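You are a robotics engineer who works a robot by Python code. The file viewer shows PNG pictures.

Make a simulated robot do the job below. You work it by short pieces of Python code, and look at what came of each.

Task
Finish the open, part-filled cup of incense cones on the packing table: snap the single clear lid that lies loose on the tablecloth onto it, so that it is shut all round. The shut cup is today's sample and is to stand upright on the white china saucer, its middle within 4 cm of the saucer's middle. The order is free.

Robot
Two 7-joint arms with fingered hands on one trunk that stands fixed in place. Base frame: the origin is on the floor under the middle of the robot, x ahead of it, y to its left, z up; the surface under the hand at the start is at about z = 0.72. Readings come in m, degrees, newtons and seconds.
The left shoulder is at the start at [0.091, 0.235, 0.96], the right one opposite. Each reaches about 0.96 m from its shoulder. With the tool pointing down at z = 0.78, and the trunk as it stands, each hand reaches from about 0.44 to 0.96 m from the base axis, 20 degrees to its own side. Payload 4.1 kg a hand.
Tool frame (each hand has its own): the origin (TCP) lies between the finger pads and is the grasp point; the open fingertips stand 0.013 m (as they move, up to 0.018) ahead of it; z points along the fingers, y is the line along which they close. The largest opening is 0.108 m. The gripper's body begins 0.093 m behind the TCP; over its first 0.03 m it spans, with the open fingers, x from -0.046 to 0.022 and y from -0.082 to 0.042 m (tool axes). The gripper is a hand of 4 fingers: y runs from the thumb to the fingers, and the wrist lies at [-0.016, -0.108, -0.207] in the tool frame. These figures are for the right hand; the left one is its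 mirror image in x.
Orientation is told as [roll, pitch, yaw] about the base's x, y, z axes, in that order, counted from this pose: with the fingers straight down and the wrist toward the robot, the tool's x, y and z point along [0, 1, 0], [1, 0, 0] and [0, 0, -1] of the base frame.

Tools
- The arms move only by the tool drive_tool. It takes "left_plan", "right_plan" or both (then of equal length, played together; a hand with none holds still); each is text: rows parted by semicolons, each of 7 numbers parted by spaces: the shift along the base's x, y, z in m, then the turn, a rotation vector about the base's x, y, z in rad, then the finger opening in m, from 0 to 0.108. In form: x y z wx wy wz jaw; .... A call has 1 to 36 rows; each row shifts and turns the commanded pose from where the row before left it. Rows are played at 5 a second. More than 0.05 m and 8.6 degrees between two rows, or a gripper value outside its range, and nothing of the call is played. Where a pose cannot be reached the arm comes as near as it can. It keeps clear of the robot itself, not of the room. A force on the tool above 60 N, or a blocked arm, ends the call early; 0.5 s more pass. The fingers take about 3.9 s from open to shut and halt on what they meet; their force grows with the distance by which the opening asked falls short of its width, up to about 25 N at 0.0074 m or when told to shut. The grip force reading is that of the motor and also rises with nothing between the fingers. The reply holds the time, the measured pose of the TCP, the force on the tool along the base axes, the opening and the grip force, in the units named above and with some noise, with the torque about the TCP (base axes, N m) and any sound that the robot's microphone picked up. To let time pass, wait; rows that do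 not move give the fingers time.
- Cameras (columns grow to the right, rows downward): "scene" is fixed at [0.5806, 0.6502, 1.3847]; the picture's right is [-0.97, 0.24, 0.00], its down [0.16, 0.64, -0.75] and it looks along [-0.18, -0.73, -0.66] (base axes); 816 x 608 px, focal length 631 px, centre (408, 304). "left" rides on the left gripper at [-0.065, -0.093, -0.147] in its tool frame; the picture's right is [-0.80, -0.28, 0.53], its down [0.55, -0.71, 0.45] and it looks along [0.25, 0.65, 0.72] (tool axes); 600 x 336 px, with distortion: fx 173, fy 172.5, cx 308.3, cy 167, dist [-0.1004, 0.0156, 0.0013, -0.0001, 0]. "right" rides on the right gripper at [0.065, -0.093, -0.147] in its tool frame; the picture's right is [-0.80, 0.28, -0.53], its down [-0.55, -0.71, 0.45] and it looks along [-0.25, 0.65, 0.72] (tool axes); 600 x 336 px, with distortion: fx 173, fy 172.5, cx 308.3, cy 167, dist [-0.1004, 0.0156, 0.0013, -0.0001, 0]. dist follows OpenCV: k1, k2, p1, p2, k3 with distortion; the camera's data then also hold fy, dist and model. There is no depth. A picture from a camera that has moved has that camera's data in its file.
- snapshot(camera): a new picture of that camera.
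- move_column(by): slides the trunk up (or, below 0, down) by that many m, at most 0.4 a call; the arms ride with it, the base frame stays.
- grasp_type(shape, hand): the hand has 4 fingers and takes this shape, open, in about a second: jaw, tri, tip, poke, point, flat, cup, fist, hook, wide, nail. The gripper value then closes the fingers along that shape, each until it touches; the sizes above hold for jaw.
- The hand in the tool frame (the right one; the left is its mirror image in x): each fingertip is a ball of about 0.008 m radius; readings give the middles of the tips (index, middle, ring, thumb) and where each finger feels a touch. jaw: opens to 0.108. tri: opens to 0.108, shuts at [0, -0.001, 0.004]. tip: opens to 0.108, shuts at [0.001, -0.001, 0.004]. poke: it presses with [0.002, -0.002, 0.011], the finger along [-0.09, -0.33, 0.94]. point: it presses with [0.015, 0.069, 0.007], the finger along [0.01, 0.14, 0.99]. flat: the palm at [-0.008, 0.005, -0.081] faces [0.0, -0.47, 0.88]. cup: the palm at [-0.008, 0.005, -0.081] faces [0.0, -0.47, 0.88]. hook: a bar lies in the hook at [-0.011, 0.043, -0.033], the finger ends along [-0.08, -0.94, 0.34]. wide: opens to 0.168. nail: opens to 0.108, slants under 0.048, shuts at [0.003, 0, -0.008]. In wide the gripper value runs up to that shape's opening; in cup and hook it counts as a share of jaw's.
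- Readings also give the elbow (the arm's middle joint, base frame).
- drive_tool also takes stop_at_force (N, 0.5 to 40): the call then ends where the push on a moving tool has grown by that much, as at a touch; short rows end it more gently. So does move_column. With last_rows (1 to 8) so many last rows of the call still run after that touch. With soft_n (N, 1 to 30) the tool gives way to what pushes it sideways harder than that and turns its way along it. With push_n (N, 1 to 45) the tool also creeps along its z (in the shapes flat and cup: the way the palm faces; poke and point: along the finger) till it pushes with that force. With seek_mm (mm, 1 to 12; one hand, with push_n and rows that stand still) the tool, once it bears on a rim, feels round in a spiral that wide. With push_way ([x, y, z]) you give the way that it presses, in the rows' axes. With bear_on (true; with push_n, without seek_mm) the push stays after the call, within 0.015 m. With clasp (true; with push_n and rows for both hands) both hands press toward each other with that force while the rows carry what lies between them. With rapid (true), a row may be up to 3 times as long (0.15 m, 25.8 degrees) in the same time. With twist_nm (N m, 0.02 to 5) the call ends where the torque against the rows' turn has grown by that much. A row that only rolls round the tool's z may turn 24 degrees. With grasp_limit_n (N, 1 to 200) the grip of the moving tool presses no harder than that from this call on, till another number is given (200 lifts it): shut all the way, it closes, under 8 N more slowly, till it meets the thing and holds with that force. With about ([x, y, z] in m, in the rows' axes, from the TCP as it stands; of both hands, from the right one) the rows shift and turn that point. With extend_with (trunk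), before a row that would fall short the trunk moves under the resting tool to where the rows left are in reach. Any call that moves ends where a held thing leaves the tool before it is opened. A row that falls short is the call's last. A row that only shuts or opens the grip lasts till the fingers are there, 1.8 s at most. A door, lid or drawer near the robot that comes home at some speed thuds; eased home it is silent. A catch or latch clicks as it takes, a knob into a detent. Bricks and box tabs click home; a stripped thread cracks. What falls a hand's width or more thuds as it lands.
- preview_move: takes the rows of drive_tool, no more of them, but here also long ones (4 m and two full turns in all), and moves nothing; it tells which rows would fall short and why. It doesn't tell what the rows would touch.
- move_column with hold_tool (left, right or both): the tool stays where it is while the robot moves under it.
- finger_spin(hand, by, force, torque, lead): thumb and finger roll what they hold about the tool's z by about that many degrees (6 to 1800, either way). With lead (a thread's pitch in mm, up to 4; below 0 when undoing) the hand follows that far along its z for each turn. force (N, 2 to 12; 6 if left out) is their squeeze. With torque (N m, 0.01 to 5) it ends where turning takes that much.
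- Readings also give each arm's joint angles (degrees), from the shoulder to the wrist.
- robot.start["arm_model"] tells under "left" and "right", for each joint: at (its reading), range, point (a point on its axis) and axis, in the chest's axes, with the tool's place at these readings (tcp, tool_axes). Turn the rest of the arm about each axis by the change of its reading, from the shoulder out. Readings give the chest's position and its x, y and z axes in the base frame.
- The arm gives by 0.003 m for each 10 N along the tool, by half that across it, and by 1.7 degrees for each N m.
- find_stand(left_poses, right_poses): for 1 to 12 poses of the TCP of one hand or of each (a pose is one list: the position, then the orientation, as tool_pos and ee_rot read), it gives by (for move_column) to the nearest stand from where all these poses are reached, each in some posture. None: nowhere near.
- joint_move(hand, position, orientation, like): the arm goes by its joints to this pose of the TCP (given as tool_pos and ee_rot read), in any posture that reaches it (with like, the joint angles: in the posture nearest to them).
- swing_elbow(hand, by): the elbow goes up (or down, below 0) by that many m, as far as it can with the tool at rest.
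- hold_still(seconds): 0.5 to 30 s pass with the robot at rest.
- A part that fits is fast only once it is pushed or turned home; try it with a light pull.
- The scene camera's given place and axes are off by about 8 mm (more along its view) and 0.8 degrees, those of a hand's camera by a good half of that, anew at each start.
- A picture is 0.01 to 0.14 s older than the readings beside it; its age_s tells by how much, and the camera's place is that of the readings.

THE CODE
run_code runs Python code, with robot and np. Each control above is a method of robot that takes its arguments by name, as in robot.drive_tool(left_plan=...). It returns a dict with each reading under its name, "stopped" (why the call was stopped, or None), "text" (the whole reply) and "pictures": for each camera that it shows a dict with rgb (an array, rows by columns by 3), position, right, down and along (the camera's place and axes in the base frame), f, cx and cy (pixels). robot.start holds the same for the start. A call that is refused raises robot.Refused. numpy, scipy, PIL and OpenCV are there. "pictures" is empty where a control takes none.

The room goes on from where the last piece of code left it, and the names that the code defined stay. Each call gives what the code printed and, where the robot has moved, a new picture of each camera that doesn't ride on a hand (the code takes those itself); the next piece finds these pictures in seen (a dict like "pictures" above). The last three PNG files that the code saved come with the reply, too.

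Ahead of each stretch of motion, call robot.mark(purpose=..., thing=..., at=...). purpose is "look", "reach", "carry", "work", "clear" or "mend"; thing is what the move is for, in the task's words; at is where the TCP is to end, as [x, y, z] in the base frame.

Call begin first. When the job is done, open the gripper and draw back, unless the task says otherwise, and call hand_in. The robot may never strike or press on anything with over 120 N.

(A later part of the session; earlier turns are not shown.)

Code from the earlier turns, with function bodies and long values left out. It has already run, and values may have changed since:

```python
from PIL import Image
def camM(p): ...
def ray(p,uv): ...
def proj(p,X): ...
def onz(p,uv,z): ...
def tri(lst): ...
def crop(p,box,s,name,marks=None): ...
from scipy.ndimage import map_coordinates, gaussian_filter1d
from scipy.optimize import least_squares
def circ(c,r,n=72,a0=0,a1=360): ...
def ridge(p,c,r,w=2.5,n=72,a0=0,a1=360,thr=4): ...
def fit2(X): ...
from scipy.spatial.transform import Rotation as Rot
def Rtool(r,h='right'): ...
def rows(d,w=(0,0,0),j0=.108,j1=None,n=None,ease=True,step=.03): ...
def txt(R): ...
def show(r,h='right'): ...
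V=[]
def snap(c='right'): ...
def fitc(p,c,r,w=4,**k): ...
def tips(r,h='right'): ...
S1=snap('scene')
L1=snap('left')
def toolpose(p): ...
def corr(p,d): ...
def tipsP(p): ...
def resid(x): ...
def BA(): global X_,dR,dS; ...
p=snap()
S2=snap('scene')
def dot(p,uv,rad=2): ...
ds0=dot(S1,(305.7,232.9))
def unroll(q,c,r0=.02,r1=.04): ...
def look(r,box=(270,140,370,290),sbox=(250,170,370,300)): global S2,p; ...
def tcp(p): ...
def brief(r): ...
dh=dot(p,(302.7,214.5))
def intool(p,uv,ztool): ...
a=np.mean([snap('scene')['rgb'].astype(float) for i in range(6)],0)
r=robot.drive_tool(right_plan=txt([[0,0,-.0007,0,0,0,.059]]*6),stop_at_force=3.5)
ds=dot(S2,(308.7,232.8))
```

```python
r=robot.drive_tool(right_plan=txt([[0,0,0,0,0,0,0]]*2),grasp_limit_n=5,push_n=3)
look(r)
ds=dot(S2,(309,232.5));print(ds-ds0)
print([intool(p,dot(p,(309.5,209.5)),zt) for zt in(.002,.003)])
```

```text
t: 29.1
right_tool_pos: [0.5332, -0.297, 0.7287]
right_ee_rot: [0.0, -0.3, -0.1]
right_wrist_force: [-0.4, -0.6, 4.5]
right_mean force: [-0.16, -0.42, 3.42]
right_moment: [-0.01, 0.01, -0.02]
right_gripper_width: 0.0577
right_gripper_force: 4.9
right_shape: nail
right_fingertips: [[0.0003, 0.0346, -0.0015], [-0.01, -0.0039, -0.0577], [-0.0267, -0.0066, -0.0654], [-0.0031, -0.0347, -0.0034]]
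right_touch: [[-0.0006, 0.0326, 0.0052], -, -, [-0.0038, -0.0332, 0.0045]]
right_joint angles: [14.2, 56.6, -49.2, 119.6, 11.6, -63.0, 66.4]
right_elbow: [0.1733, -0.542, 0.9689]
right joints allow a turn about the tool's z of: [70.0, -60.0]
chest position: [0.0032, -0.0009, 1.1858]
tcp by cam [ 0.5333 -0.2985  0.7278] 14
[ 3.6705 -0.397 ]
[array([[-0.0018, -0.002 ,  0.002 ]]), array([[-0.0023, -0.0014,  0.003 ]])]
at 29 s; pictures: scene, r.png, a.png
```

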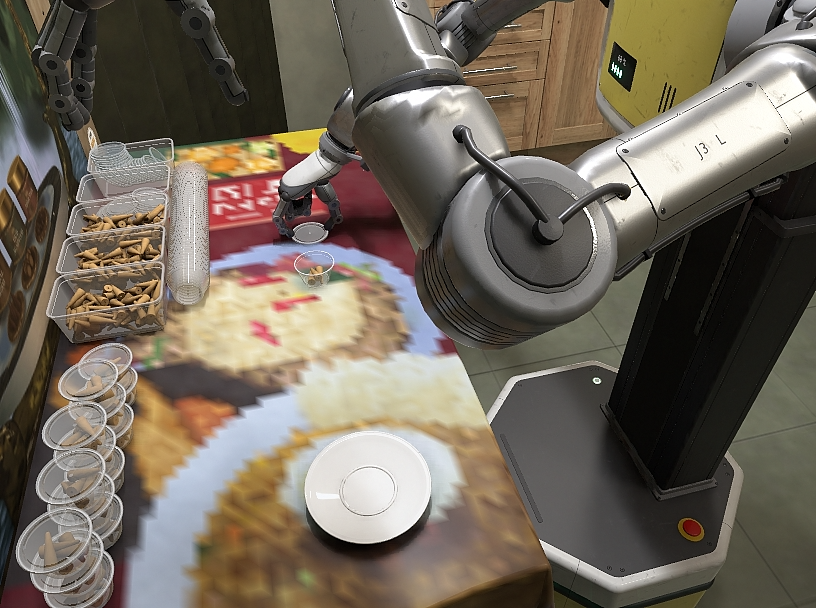

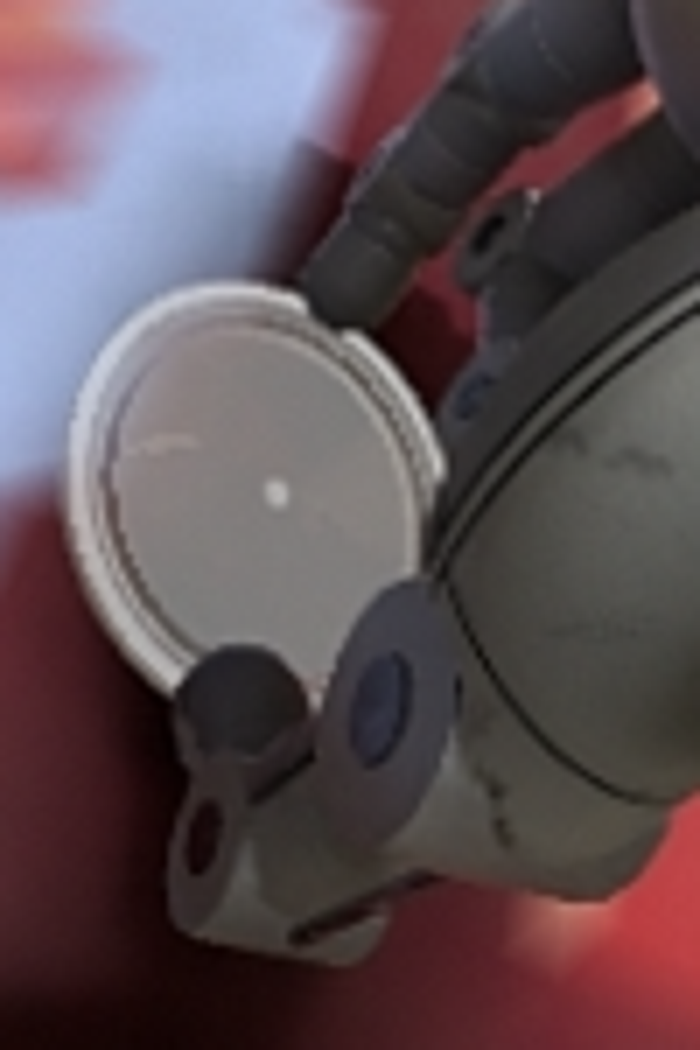

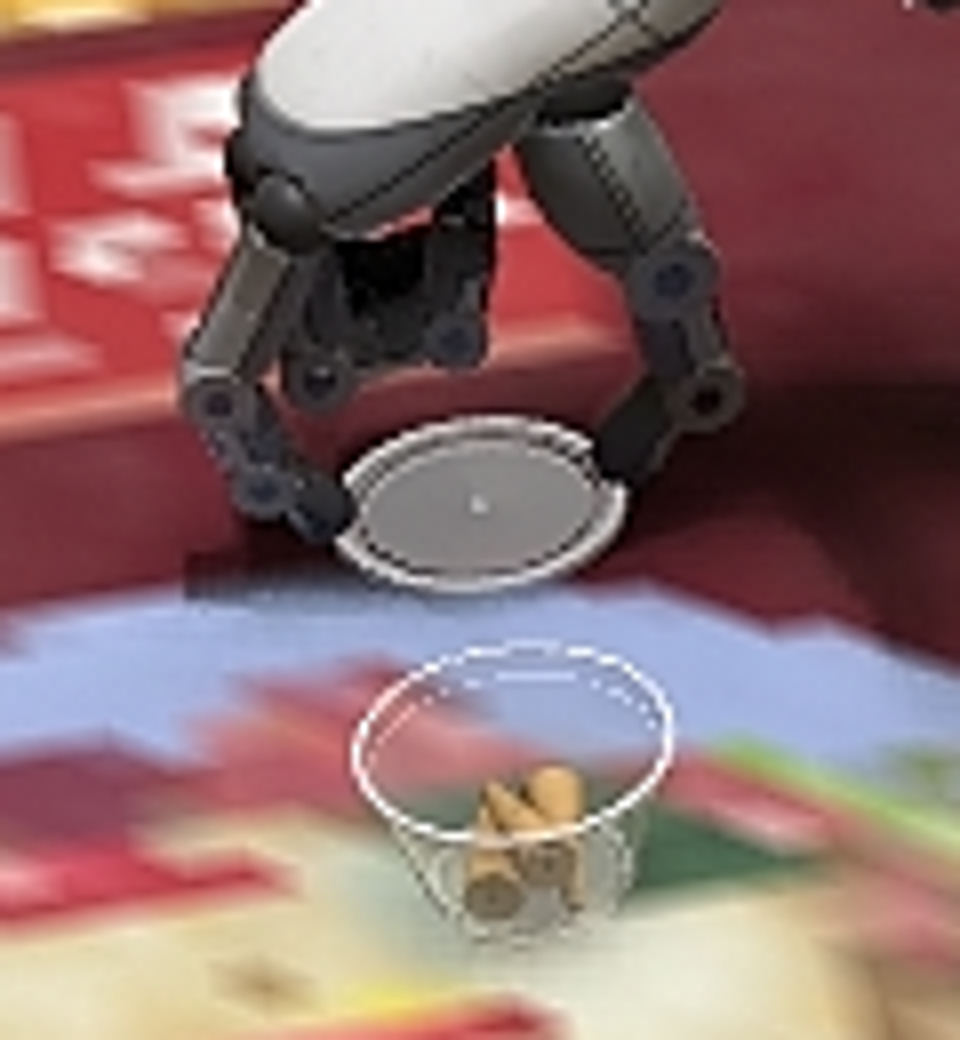

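```python
robot.mark(purpose='carry',thing='clear lid',at=[0.539,-0.169,0.762])
r=robot.drive_tool(right_plan=txt([[0,0,z,0,0,0,0] for z in(.003,.006,.008,.008,.008,.008,.006)]))
look(r)
print([intool(p,dot(p,(309,210)),zt) for zt in(.002,.003)])
```

```text
t: 30.9
right_tool_pos: [0.533, -0.298, 0.7738]
right_ee_rot: [0.1, -0.4, 0.1]
right_wrist_force: [0.1, 0.1, 0.6]
right_moment: [0.0, 0.02, 0.0]
right_gripper_width: 0.0572
right_gripper_force: 4.4
right_shape: nail
right_fingertips: [[0.0002, 0.0342, -0.0028], [-0.0098, -0.0029, -0.0622], [-0.0272, -0.0063, -0.0693], [-0.0032, -0.0356, -0.0055]]
right_touch: [[-0.004, 0.0342, 0.0046], -, -, [-0.0083, -0.0324, 0.0045]]
right_joint angles: [16.1, 59.7, -46.9, 125.5, 16.1, -67.7, 66.3]
right_elbow: [0.1771, -0.5525, 0.9879]
right joints allow a turn about the tool's z of: [60.0, -250.0]
chest position: [0.0037, -0.0011, 1.1857]
tcp by cam [ 0.5342 -0.2984  0.772 ] 15
[array([[-0.002 , -0.0018,  0.002 ]]), array([[-0.0024, -0.0012,  0.003 ]])]
at 31 s; pictures: scene, r.png, a.png
```

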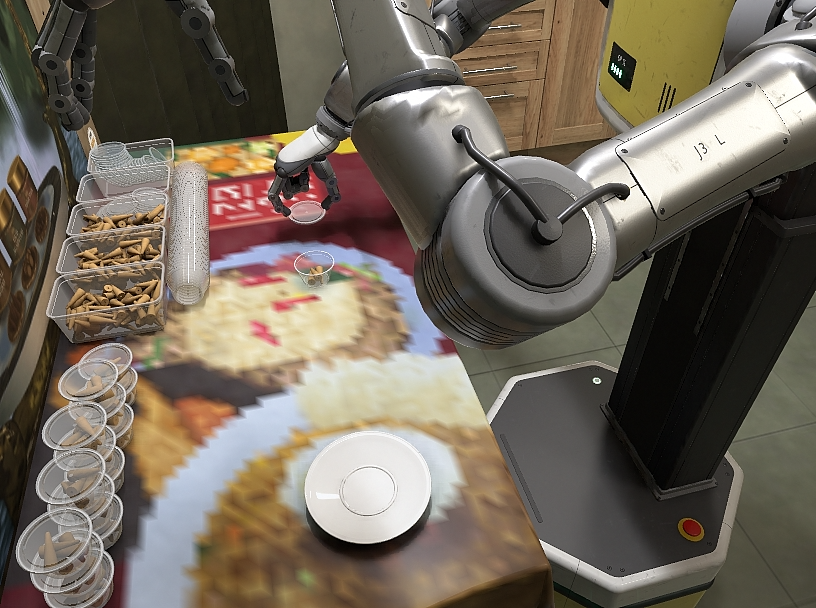

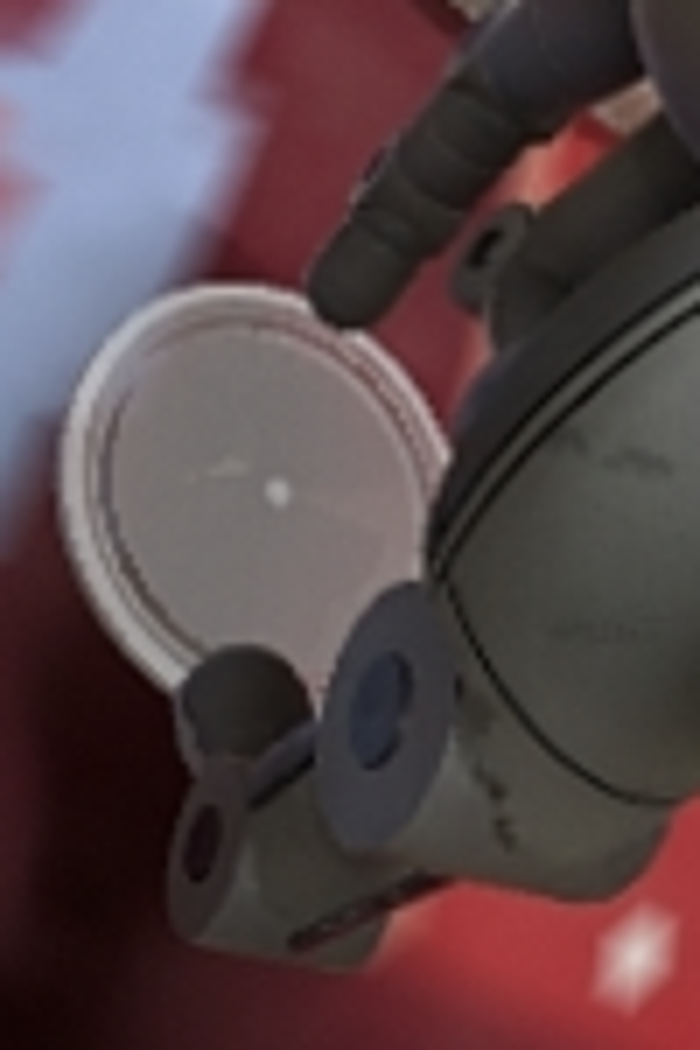

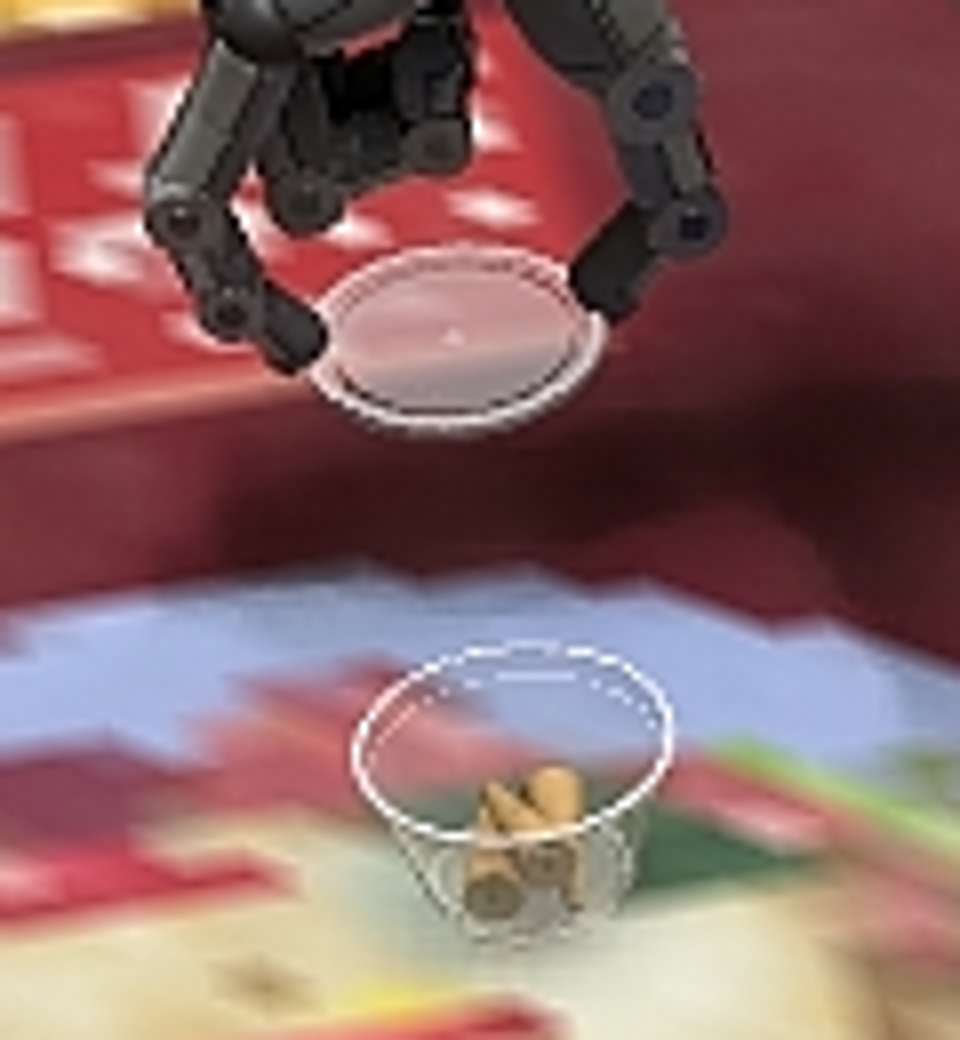

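```python
def circ3(x,ang):
    a=np.radians(ang);L=np.c_[np.cos(a),np.sin(a),0*a]*x[5]
    return x[:3]+L@Rot.from_rotvec([x[3],x[4],0]).as_matrix().T
def ridge3(p,x,ang,w=2,thr=4):
    g=p['rgb'].astype(float).mean(2)
    U=proj(p,circ3(x,ang));U2=proj(p,circ3(x,ang+1));C=proj(p,[x[:3]])[0];out=[]
    for u,u2 in zip(U,U2):
        t=u2-u;t/=np.linalg.norm(t);nn=np.array([t[1],-t[0]])
        if nn@(u-C)<0: nn=-nn
        s=np.arange(-w-2,w+2.01,.1)
        pr=np.mean([map_coordinates(g,[u[1]+s*nn[1]+k*t[1],u[0]+s*nn[0]+k*t[0]],order=3,mode='nearest',prefilter=False) for k in(-.7,0,.7)],0)
        sc=pr[20:-20]-np.maximum(pr[5:-35],pr[35:-5])*.5-(pr[5:-35]+pr[35:-5])*.25
        i=np.argmax(sc)
        if sc[i]>thr and 0<i<len(sc)-1: out.append(u+s[20+i]*nn)
    return np.array(out)
def res3(q,e,x):
    n=Rot.from_rotvec([x[3],x[4],0]).as_matrix()[:,2];d=ray(q,e);t=((x[:3]-q['position'])@n)/(d@n)
    X=q['position']+d*t[:,None]
    return (np.linalg.norm(X-x[:3],axis=1)-x[5])/(np.linalg.norm(x[:3]-q['position'])/q['f'])
AH=np.r_[np.arange(15,160,3.),np.arange(-50,-14,3.)];AS=np.r_[np.arange(20,165,4.),np.arange(215,335,4.)]
def fitlid(p,c0,AH=AH,AS=AS,r0=.0318,draw=True,w=2.5):
    qh=corr(p,dR);qs=corr(p['S'],dS);x=np.r_[c0,0,0,r0]
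    for it in range(3):
        eh=ridge3(qh,x,AH,w if it==0 else 1.3);es=ridge3(qs,x,AS,min(w,1.8) if it==0 else 1.)
        s=least_squares(lambda x:np.r_[res3(qh,eh,x),res3(qs,es,x),(x[5]-r0)/.00005],x,x_scale=[.001]*3+[.03,.03,.001],loss='soft_l1',f_scale=.3);x=s.x
    if draw:
        crop(p,(270,160,360,260),9,'r.png',eh);crop(p['S'],(270,190,350,300),9,'a.png',es)
    return x
for i in(11,13,14,15):
    t=toolpose(V[i])[0];x=fitlid(V[i],t+[-.002,-.002,-.003] if i>11 else [.533,-.3,.7255]);print(i,x[:3],x[:3]-t,np.degrees(x[3:5]),x[5])
```

```text
11 [ 0.5318 -0.3002  0.7255] [-0.004  -0.0021 -0.0125] [0.3022 0.7274] 0.031797619766844816
13 [ 0.5321 -0.3007  0.7258] [-0.0013 -0.0028 -0.0015] [0.365  0.2268] 0.03179759079079845
14 [ 0.532  -0.3008  0.7256] [-0.0014 -0.0023 -0.0023] [0.272  0.3043] 0.031797527795328705
15 [ 0.5326 -0.3006  0.7708] [-0.0016 -0.0022 -0.0013] [-2.7769  0.4849] 0.031796240093775796
at 31 s; pictures: r.png, a.png
```

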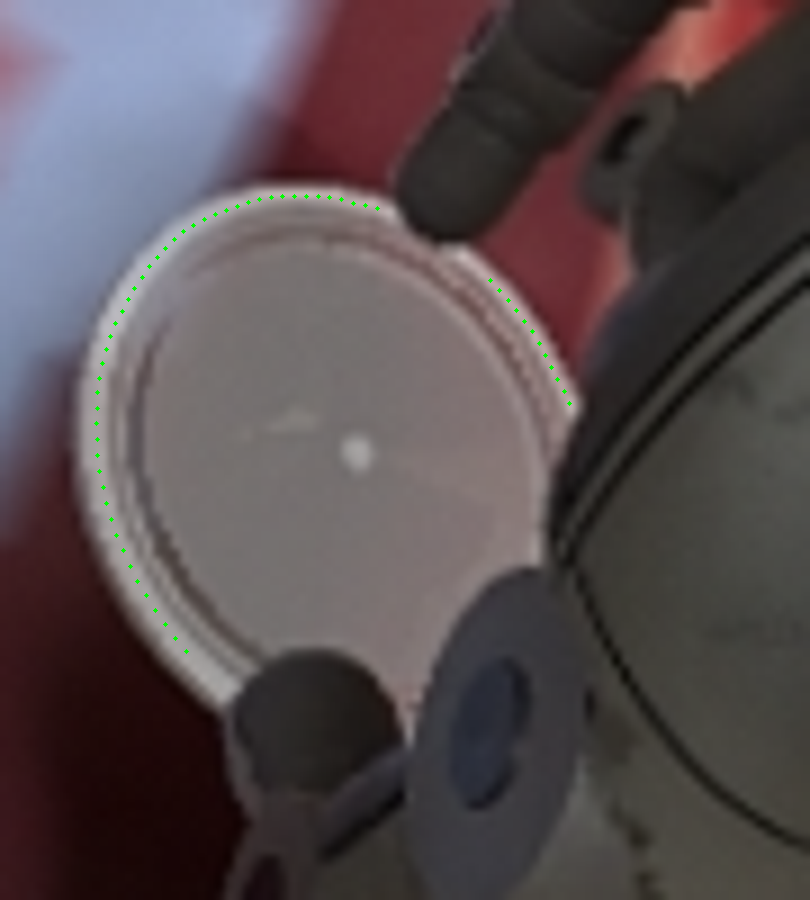

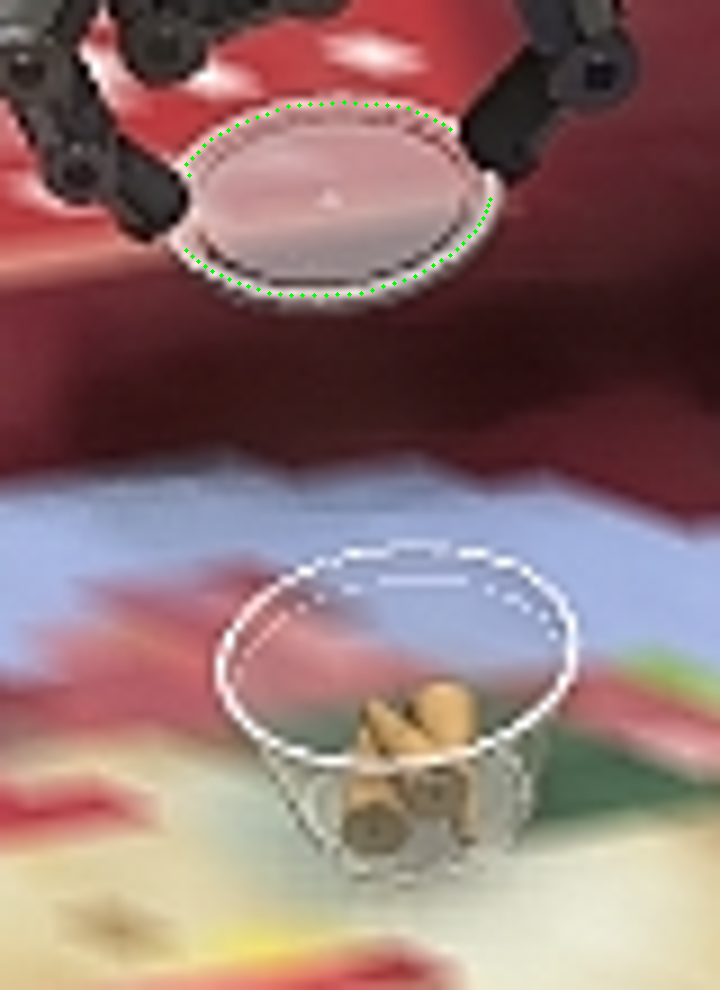

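```python
Rw=np.array(rows([.0054,.1298,0.0],w=[.05,0,0],j0=0,n=9))
h=.006*np.sin(np.linspace(0,np.pi,10));Rw[:,2]+=np.diff(h)
r=robot.drive_tool(right_plan=txt(Rw))
look(r,sbox=(260,190,370,300))
t=toolpose(p)[0];x=fitlid(p,t+[-.0016,-.0022,-.0015],draw=False,w=1.5);print(x[:3],x[:3]-t,np.degrees(x[3:5]))
cup=X_[16:20].copy()
crop(p,(255,160,355,270),9,'r.png',proj(corr(p,dR),circ(cup[:3],cup[3],24)))
```

```text
t: 33.1
right_tool_pos: [0.5398, -0.1677, 0.774]
right_ee_rot: [2.8, -0.2, -0.4]
right_wrist_force: [1.1, -0.5, 0.8]
right_moment: [0.01, -0.01, 0.01]
right_gripper_width: 0.0572
right_gripper_force: 5.0
right_shape: nail
right_fingertips: [[0.0002, 0.0342, -0.0028], [-0.0098, -0.0029, -0.0622], [-0.0272, -0.0063, -0.0693], [-0.0032, -0.0356, -0.0055]]
right_touch: [[-0.0033, 0.0336, 0.005], -, -, [-0.0071, -0.0316, 0.0037]]
right_joint angles: [23.9, 43.1, -54.2, 124.7, 10.0, -81.6, 70.8]
right_elbow: [0.2408, -0.4709, 0.9249]
right joints allow a turn about the tool's z of: [40.0, -270.0]
chest position: [0.0048, -0.0014, 1.1845]
tcp by cam [ 0.5386 -0.1681  0.7733] 16
[ 0.5376 -0.1701  0.7706] [-0.001  -0.002  -0.0026] [-2.4308  0.2617]
at 33 s; pictures: scene, a.png, r.png
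```

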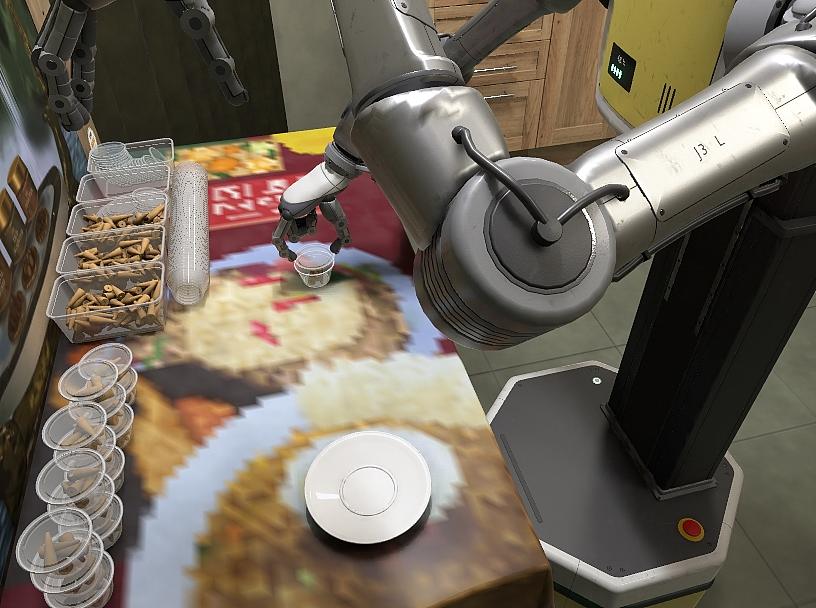

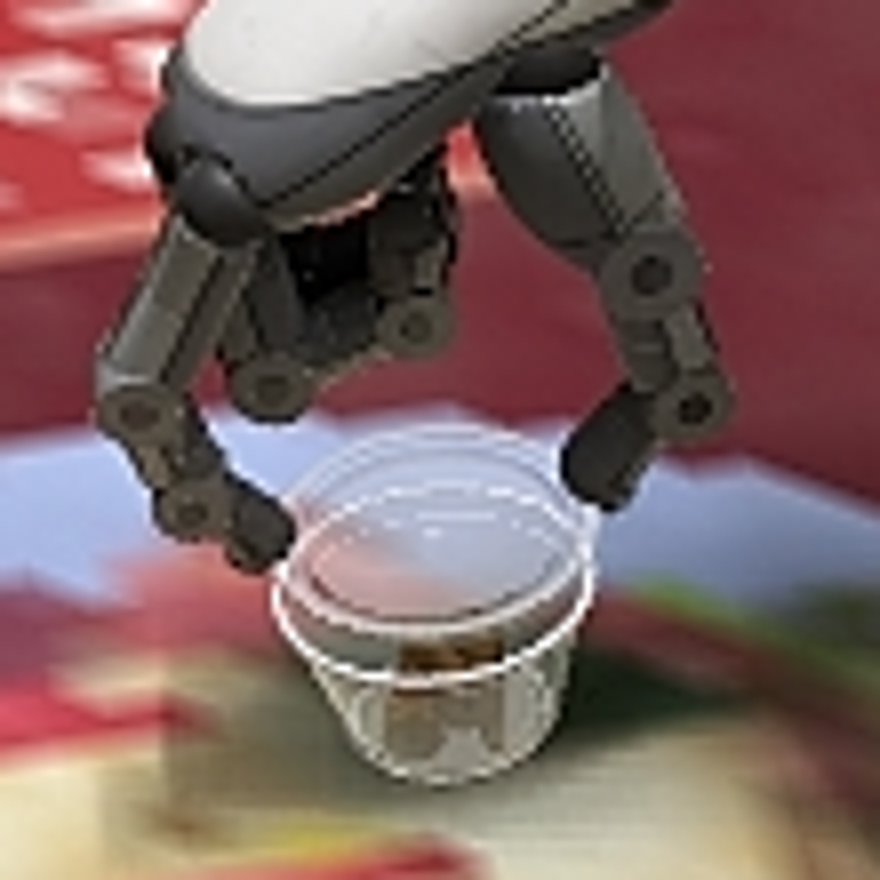

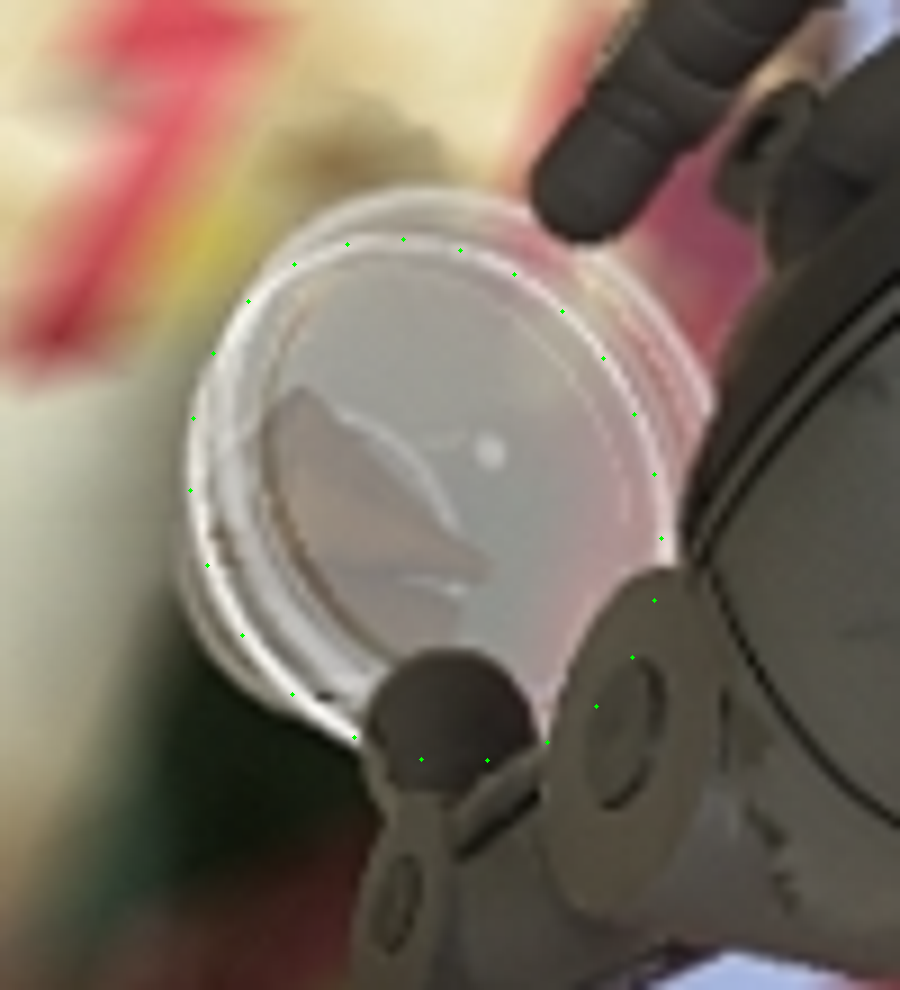

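```python
qh=corr(p,dR);qs=corr(S2,dS)
xc=np.r_[cup[:3],0,0,cup[3]]
eh=ridge3(qh,xc,np.r_[np.arange(-60,45,3.),np.arange(90,165,3.)],1.3);es=ridge3(qs,xc,np.r_[np.arange(30,150,4.),np.arange(215,335,4.)],1.)
s=least_squares(lambda c:np.r_[res3(qh,eh,np.r_[c[:3],0,0,c[3]]),res3(qs,es,np.r_[c[:3],0,0,c[3]])],cup,x_scale=.001,loss='soft_l1',f_scale=.3);print('cup',s.x)
dh=dot(p,(308.8,209.7));ds=np.array([260+434/8-.5,190+532/8-.5])
print('dot',tri([(qh,dh),(qs,ds)]))
v=V[15];print('dot15',tri([(corr(v,dR),dot(v,(309,210))),(corr(v['S'],dS),dot(v['S'],(306.2,211.5),1))]),'ring15 [0.5326 -0.3006 0.7708]')
v=V[14];print('dot14',tri([(corr(v,dR),dot(v,(309,210))),(corr(v['S'],dS),dot(v['S'],(309.3,232.5)))]),'ring14 [ 0.532  -0.3008  0.7256]')
```

```text
cup [ 0.5387 -0.172   0.7557  0.0321]
dot (array([ 0.5374, -0.17  ,  0.7697]), [np.float64(0.0003067110017328451), np.float64(0.00030671100173273276)])
dot15 (array([ 0.5331, -0.3008,  0.7695]), [np.float64(0.0002760347118440368), np.float64(0.00027603471184366895)]) ring15 [0.5326 -0.3006 0.7708]
dot14 (array([ 0.532 , -0.3009,  0.7251]), [np.float64(0.0002864468458865761), np.float64(0.00028644684588654894)]) ring14 [ 0.532  -0.3008  0.7256]
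at 33 s; pictures: none, as the robot has not moved
```

```python
Rw=[[.0012,-.0016,-.003,0,0,0,0],[0,0,-.002,0,0,0,0]]+[[0,0,-.001,0,0,0,0]]*13
r=robot.drive_tool(right_plan=txt(Rw),stop_at_force=2.5)
look(r,box=(255,150,365,280),sbox=(260,190,370,300))
```

```text
t: 36.1
right_tool_pos: [0.5391, -0.168, 0.7613]
right_ee_rot: [2.9, -0.2, -0.2]
right_wrist_force: [-0.3, -0.3, -0.3]
right_moment: [0.01, -0.02, 0.01]
right_gripper_width: 0.057
right_gripper_force: 5.3
right_shape: nail
right_fingertips: [[0.0002, 0.0342, -0.0028], [-0.0098, -0.0029, -0.0622], [-0.0272, -0.0063, -0.0693], [-0.0032, -0.0356, -0.0055]]
right_touch: [[-0.0027, 0.034, 0.0047], -, -, [-0.0067, -0.033, 0.0042]]
right_joint angles: [23.4, 43.2, -55.2, 122.9, 9.1, -79.3, 71.3]
right_elbow: [0.2354, -0.4732, 0.9259]
right joints allow a turn about the tool's z of: [50.0, -300.0]
chest position: [0.0054, -0.0002, 1.1856]
heard: snap
stopped in row 13 (right hand): the force on the tool changed by as much as was asked; the commanded pose now lies on the row's line, as far along as the tool got
tcp by cam [ 0.5399 -0.1694  0.7603] 17
at 36 s; pictures: scene, r.png, a.png
```

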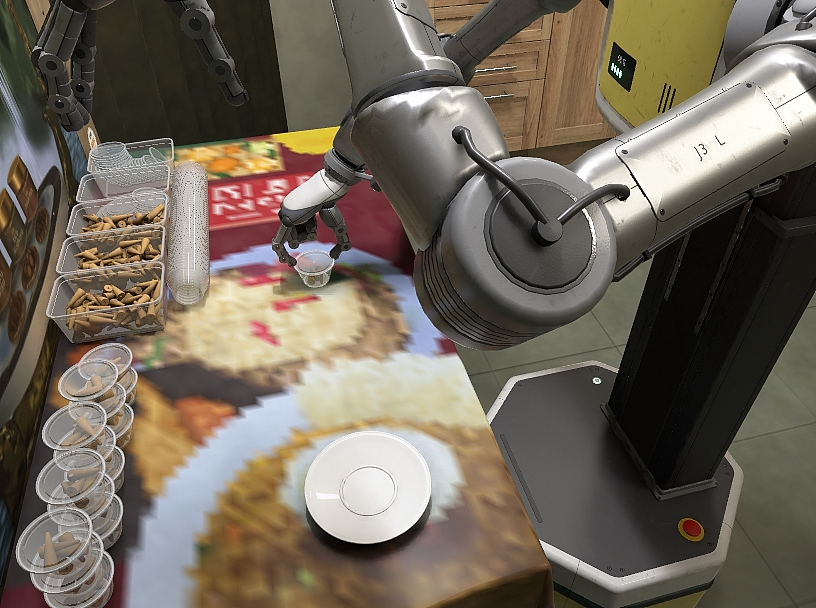

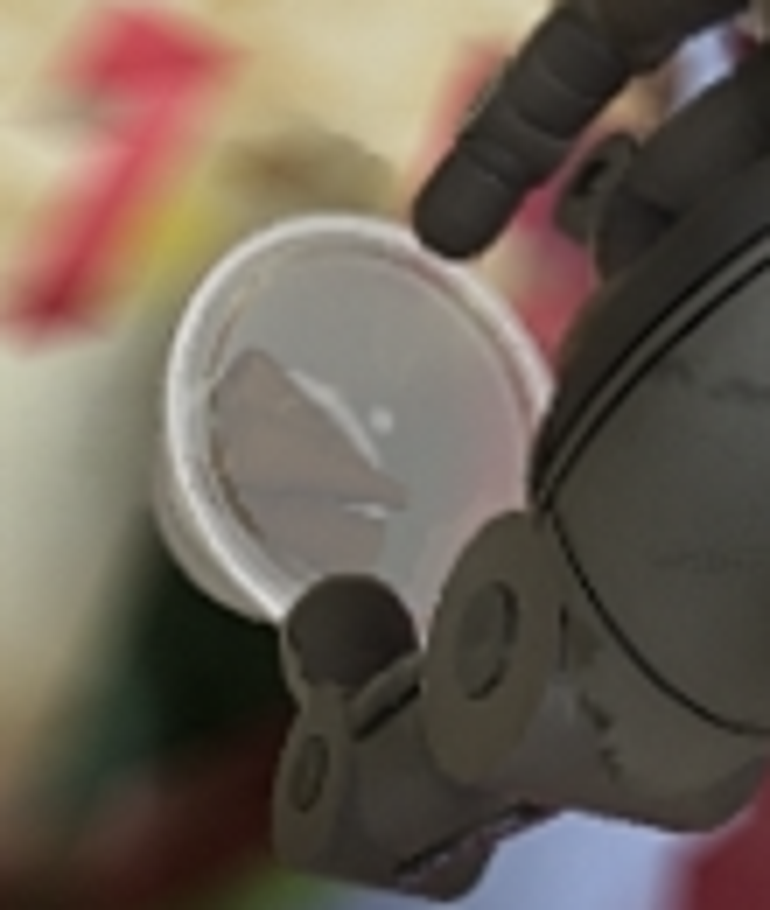

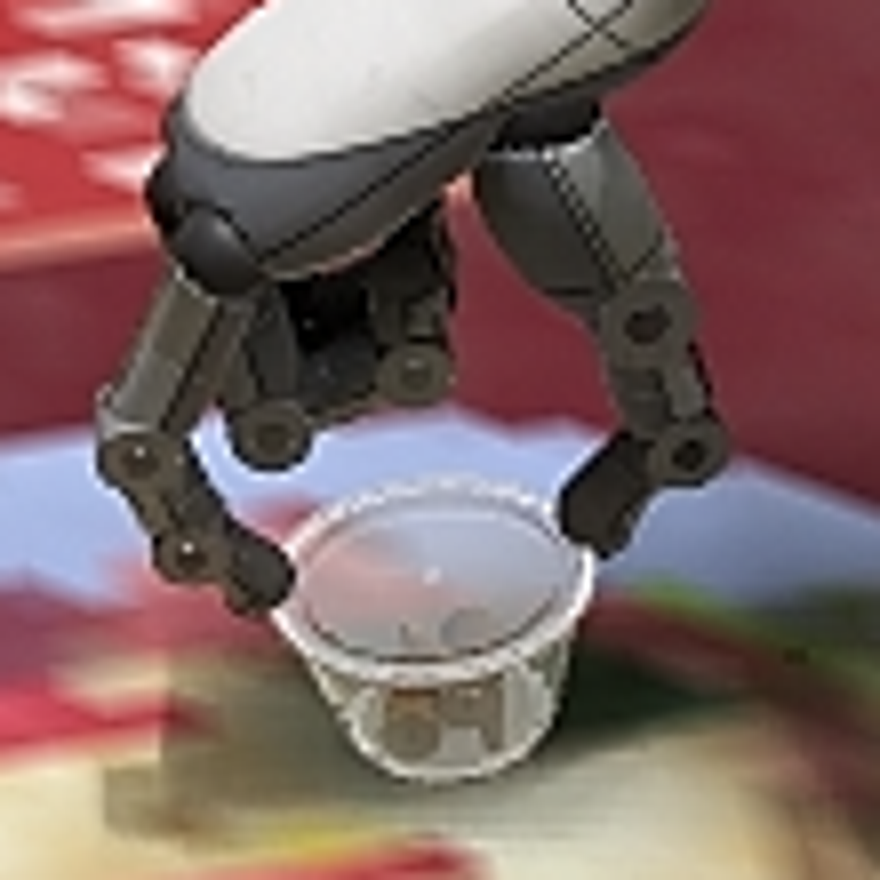

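```python
robot.mark(purpose='work',thing='clear lid',at=[0.539,-0.169,0.758])
dsA=dot(S2,(313.6,261.2),1);print(dsA)
r=robot.drive_tool(right_plan=txt([[0,0,-.0008,0,0,0,0]]*9),stop_at_force=10)
look(r,box=(255,150,365,280),sbox=(260,190,370,300))
print(dot(S2,(313.6,261.8),1))
```

```text
[313.5735 261.2844]
t: 38.2
right_tool_pos: [0.5393, -0.168, 0.7608]
right_ee_rot: [2.9, -0.2, -0.2]
right_wrist_force: [-0.2, 0.0, -0.5]
right_moment: [-0.02, -0.04, 0.03]
right_gripper_width: 0.0563
right_gripper_force: 4.9
right_shape: nail
right_fingertips: [[0.0002, 0.0342, -0.0028], [-0.0098, -0.0029, -0.0622], [-0.0272, -0.0063, -0.0693], [-0.0032, -0.0356, -0.0055]]
right_touch: [[-0.0021, 0.033, 0.0043], -, -, [-0.0068, -0.0331, 0.0036]]
right_joint angles: [23.4, 43.1, -55.1, 122.8, 9.2, -79.3, 71.1]
right_elbow: [0.2374, -0.4731, 0.9246]
right joints allow a turn about the tool's z of: [50.0, -300.0]
chest position: [0.0053, -0.0002, 1.1855]
stopped in row 8 (right hand): the force on the tool changed by as much as was asked; the commanded pose now lies on the row's line, as far along as the tool got
tcp by cam [ 0.5399 -0.1694  0.7598] 18
[313.7509 261.4266]
at 38 s; pictures: scene, r.png, a.png
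```

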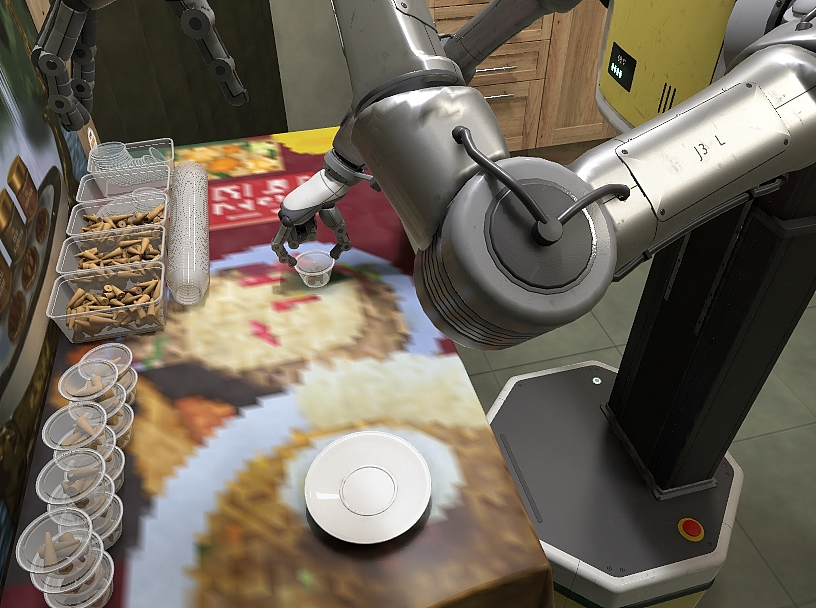

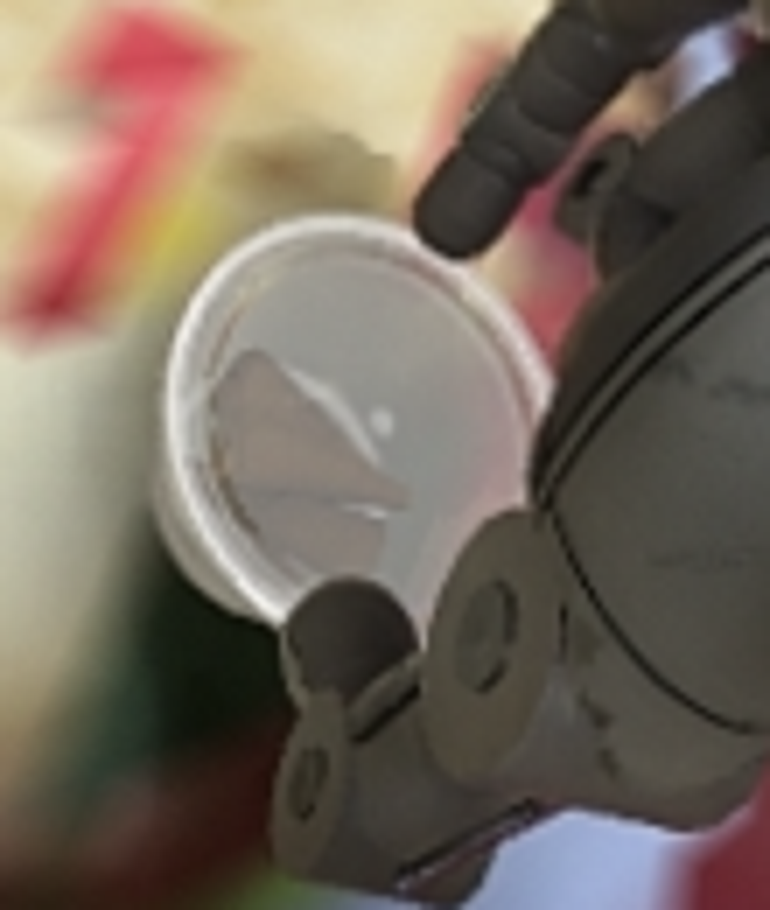

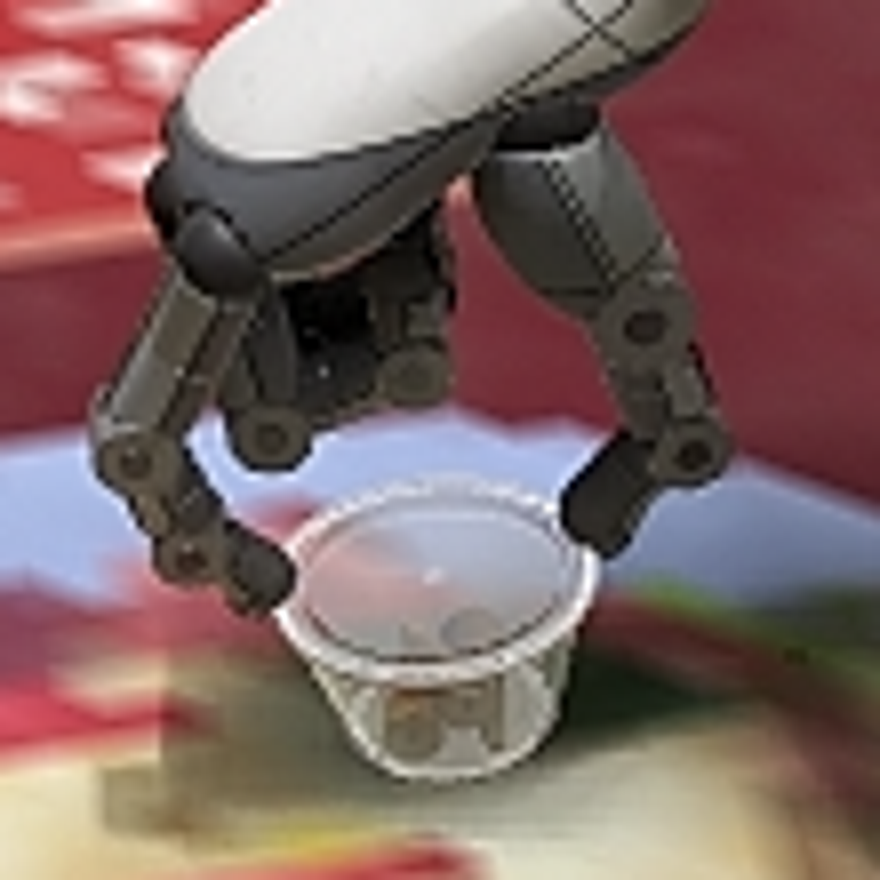

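```python
robot.mark(purpose='work',thing='clear lid on the cup',at=[0.539,-0.169,0.772])
r=robot.drive_tool(right_plan=txt([[0,0,z,0,0,0,0] for z in(.002,.003,.004,.003)]))
look(r,box=(255,150,365,280),sbox=(260,190,370,300))
print(dot(V[18],(309,210)),dot(p,(309,210)))
qs=corr(S1,dS)
sc=(290+473/6-.5,415+457/6-.5)
print(onz(qs,sc,.727),tri([(qs,sc),(L1,(743/2-.5,611/2-.5))]))
rim=[(305,492),(367,431),(431,487),(367,543.5),(322,452),(411,447),(324,529),(414,525)]
for z in(.735,.74,.745): print(z,fit2(onz(qs,rim,z)))
for yaw in(.3,.5,.7):
    print(yaw,robot.preview_move(right_plan=f"0 0 0.03 0 0 0 0; -0.008 0.412 0 0 0 {yaw} 0; 0 0 -0.035 0 0 0 0; 0 0 0.07 0 0 0 0.09")['text'])
```

```text
t: 39.3
right_tool_pos: [0.5395, -0.1687, 0.7727]
right_ee_rot: [2.9, -0.2, -0.3]
right_wrist_force: [0.0, 0.5, 0.3]
right_moment: [0.0, 0.01, 0.01]
right_gripper_width: 0.0563
right_gripper_force: 5.4
right_shape: nail
right_fingertips: [[0.0002, 0.0342, -0.0028], [-0.0098, -0.0029, -0.0622], [-0.0272, -0.0063, -0.0693], [-0.0032, -0.0356, -0.0055]]
right_touch: [[-0.0025, 0.0335, 0.0043], -, -, [-0.0065, -0.0324, 0.0038]]
right_joint angles: [23.9, 43.5, -54.4, 124.4, 10.1, -80.9, 71.0]
right_elbow: [0.2396, -0.4723, 0.9255]
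right joints allow a turn about the tool's z of: [40.0, -270.0]
chest position: [0.0054, -0.0002, 1.1856]
tcp by cam [ 0.5392 -0.1692  0.7724] 19
[308.9946 209.8665] [308.5426 210.2146]
[[0.5314 0.2444 0.727 ]] (array([0.5337, 0.2452, 0.7283]), [np.float64(0.002149148844916602), np.float64(0.0021491488449163886)])
0.735 (array([0.5304, 0.2405, 0.074 ]), np.float64(0.00030532101448874777))
0.74 (array([0.5308, 0.2436, 0.0735]), np.float64(0.000303246927552743))
0.745 (array([0.5312, 0.2468, 0.0729]), np.float64(0.00030117085227234636))
0.3 every row is in reach
right fingertips at the last pose, as now bent (base frame): [[0.564, 0.253, 0.84], [0.533, 0.229, 0.898], [0.535, 0.212, 0.905], [0.499, 0.229, 0.842]]
0.5 every row is in reach
right fingertips at the last pose, as now bent (base frame): [[0.562, 0.259, 0.84], [0.535, 0.23, 0.898], [0.541, 0.213, 0.905], [0.503, 0.223, 0.842]]
0.7 every row is in reach
right fingertips at the last pose, as now bent (base frame): [[0.558, 0.265, 0.84], [0.538, 0.231, 0.898], [0.547, 0.215, 0.905], [0.507, 0.218, 0.842]]
at 39 s; pictures: scene, r.png, a.png
```

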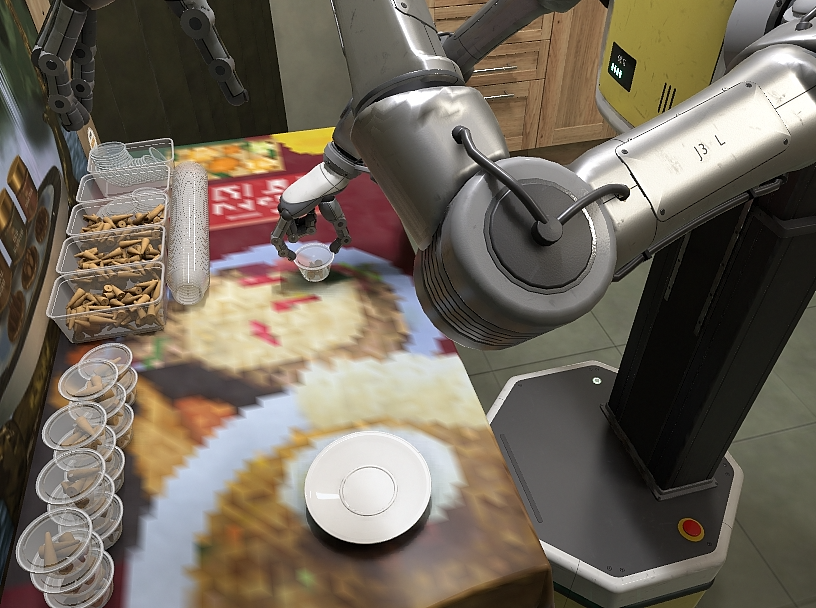

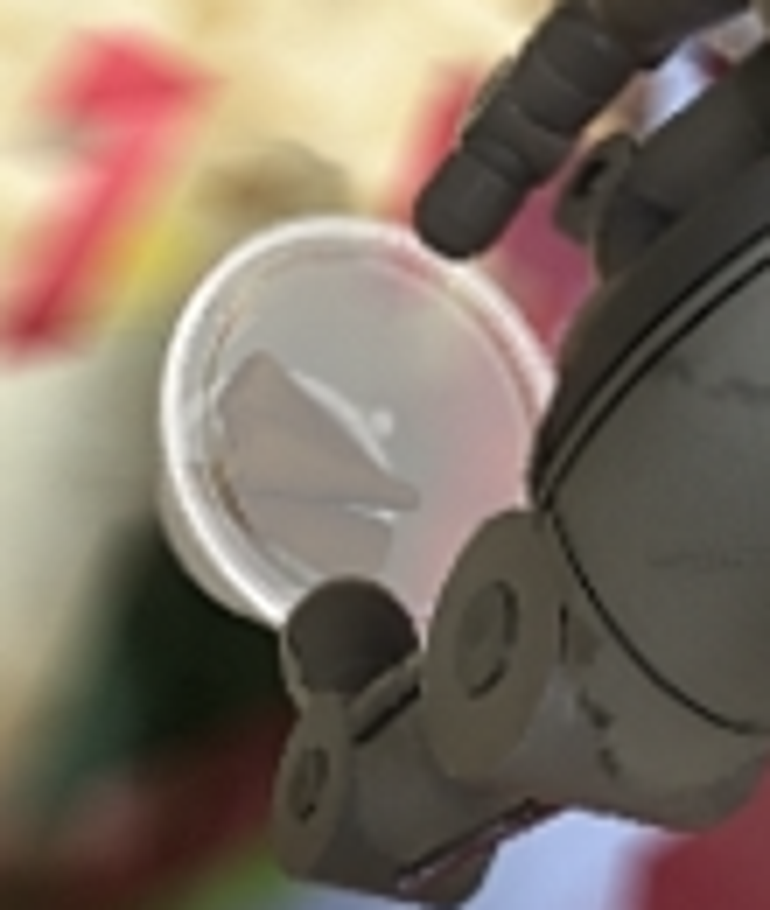

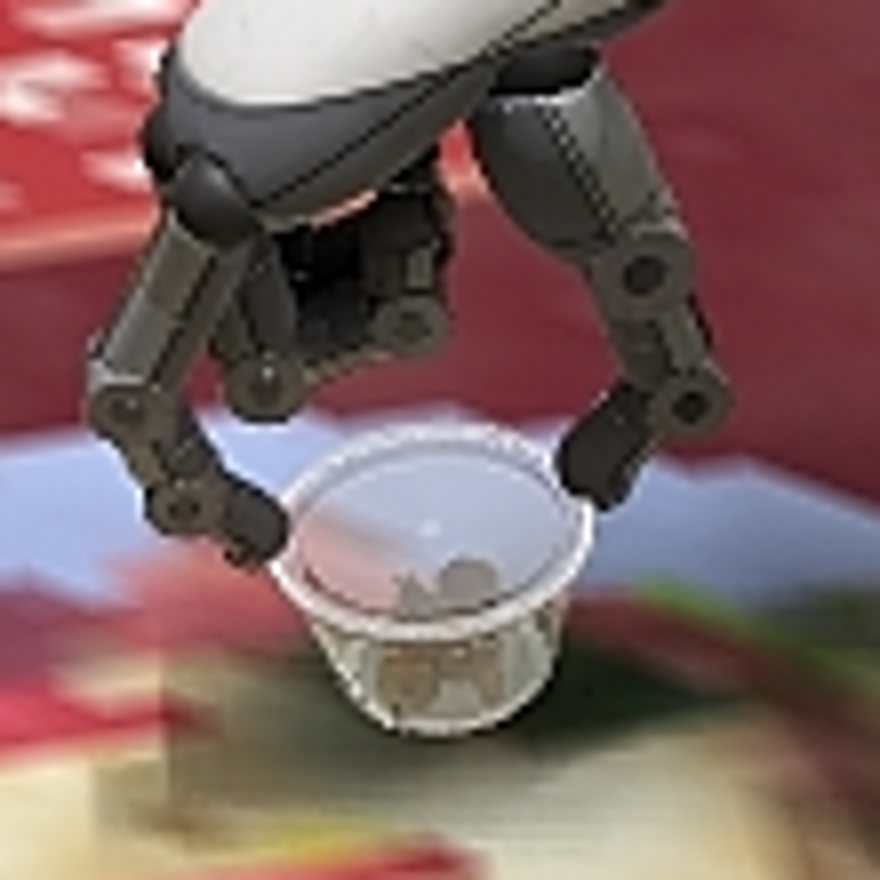

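```python
robot.mark(purpose='carry',thing='shut cup to the white china saucer',at=[0.5315,0.246,0.767])
cur=tcp(p);n=24
s=np.linspace(0,1,n+1);sm=lambda u:(lambda v:v*v*(3-2*v))(np.clip(u,0,1))
a=sm(s/.92)
xy=cur[:2]+np.outer(a,np.array([.5315,.2462])-cur[:2])
z=cur[2]+(.800-cur[2])*sm(s/.35)+(.781-.800)*sm((s-.78)/.22)
Rw=np.c_[np.diff(xy,axis=0),np.diff(z),np.zeros((n,2)),np.diff(a)*.35,np.zeros(n)]
pv=robot.preview_move(right_plan=txt(Rw))['text'];print(pv)
if pv.startswith('every row'):
    r=robot.drive_tool(right_plan=txt(Rw))
    look(r,box=(225,140,365,290),sbox=(300,410,430,550))
```

```text
every row is in reach
right fingertips at the last pose, as now bent (base frame): [[0.564, 0.257, 0.784], [0.534, 0.233, 0.842], [0.537, 0.215, 0.848], [0.5, 0.231, 0.785]]
t: 45.3
right_tool_pos: [0.5325, 0.2452, 0.7799]
right_ee_rot: [3.0, -0.4, 20.1]
right_wrist_force: [0.7, -0.1, 0.4]
right_moment: [0.01, 0.01, -0.02]
right_gripper_width: 0.0559
right_gripper_force: 5.0
right_shape: nail
right_fingertips: [[-0.0006, 0.0337, -0.0044], [-0.0098, -0.0029, -0.0622], [-0.0272, -0.0063, -0.0693], [-0.0032, -0.0356, -0.0055]]
right_touch: [[-0.0029, 0.0333, 0.0051], -, -, [-0.008, -0.0329, 0.0043]]
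right_joint angles: [54.3, -1.2, -76.9, 86.2, 15.4, -79.4, 77.6]
right_elbow: [0.377, -0.1489, 0.9576]
right joints allow a turn about the tool's z of: [30.0, -120.0]
chest position: [0.0062, 0.001, 1.1851]
tcp by cam [0.533  0.2451 0.7804] 20
at 45 s; pictures: scene, r.png, a.png
```

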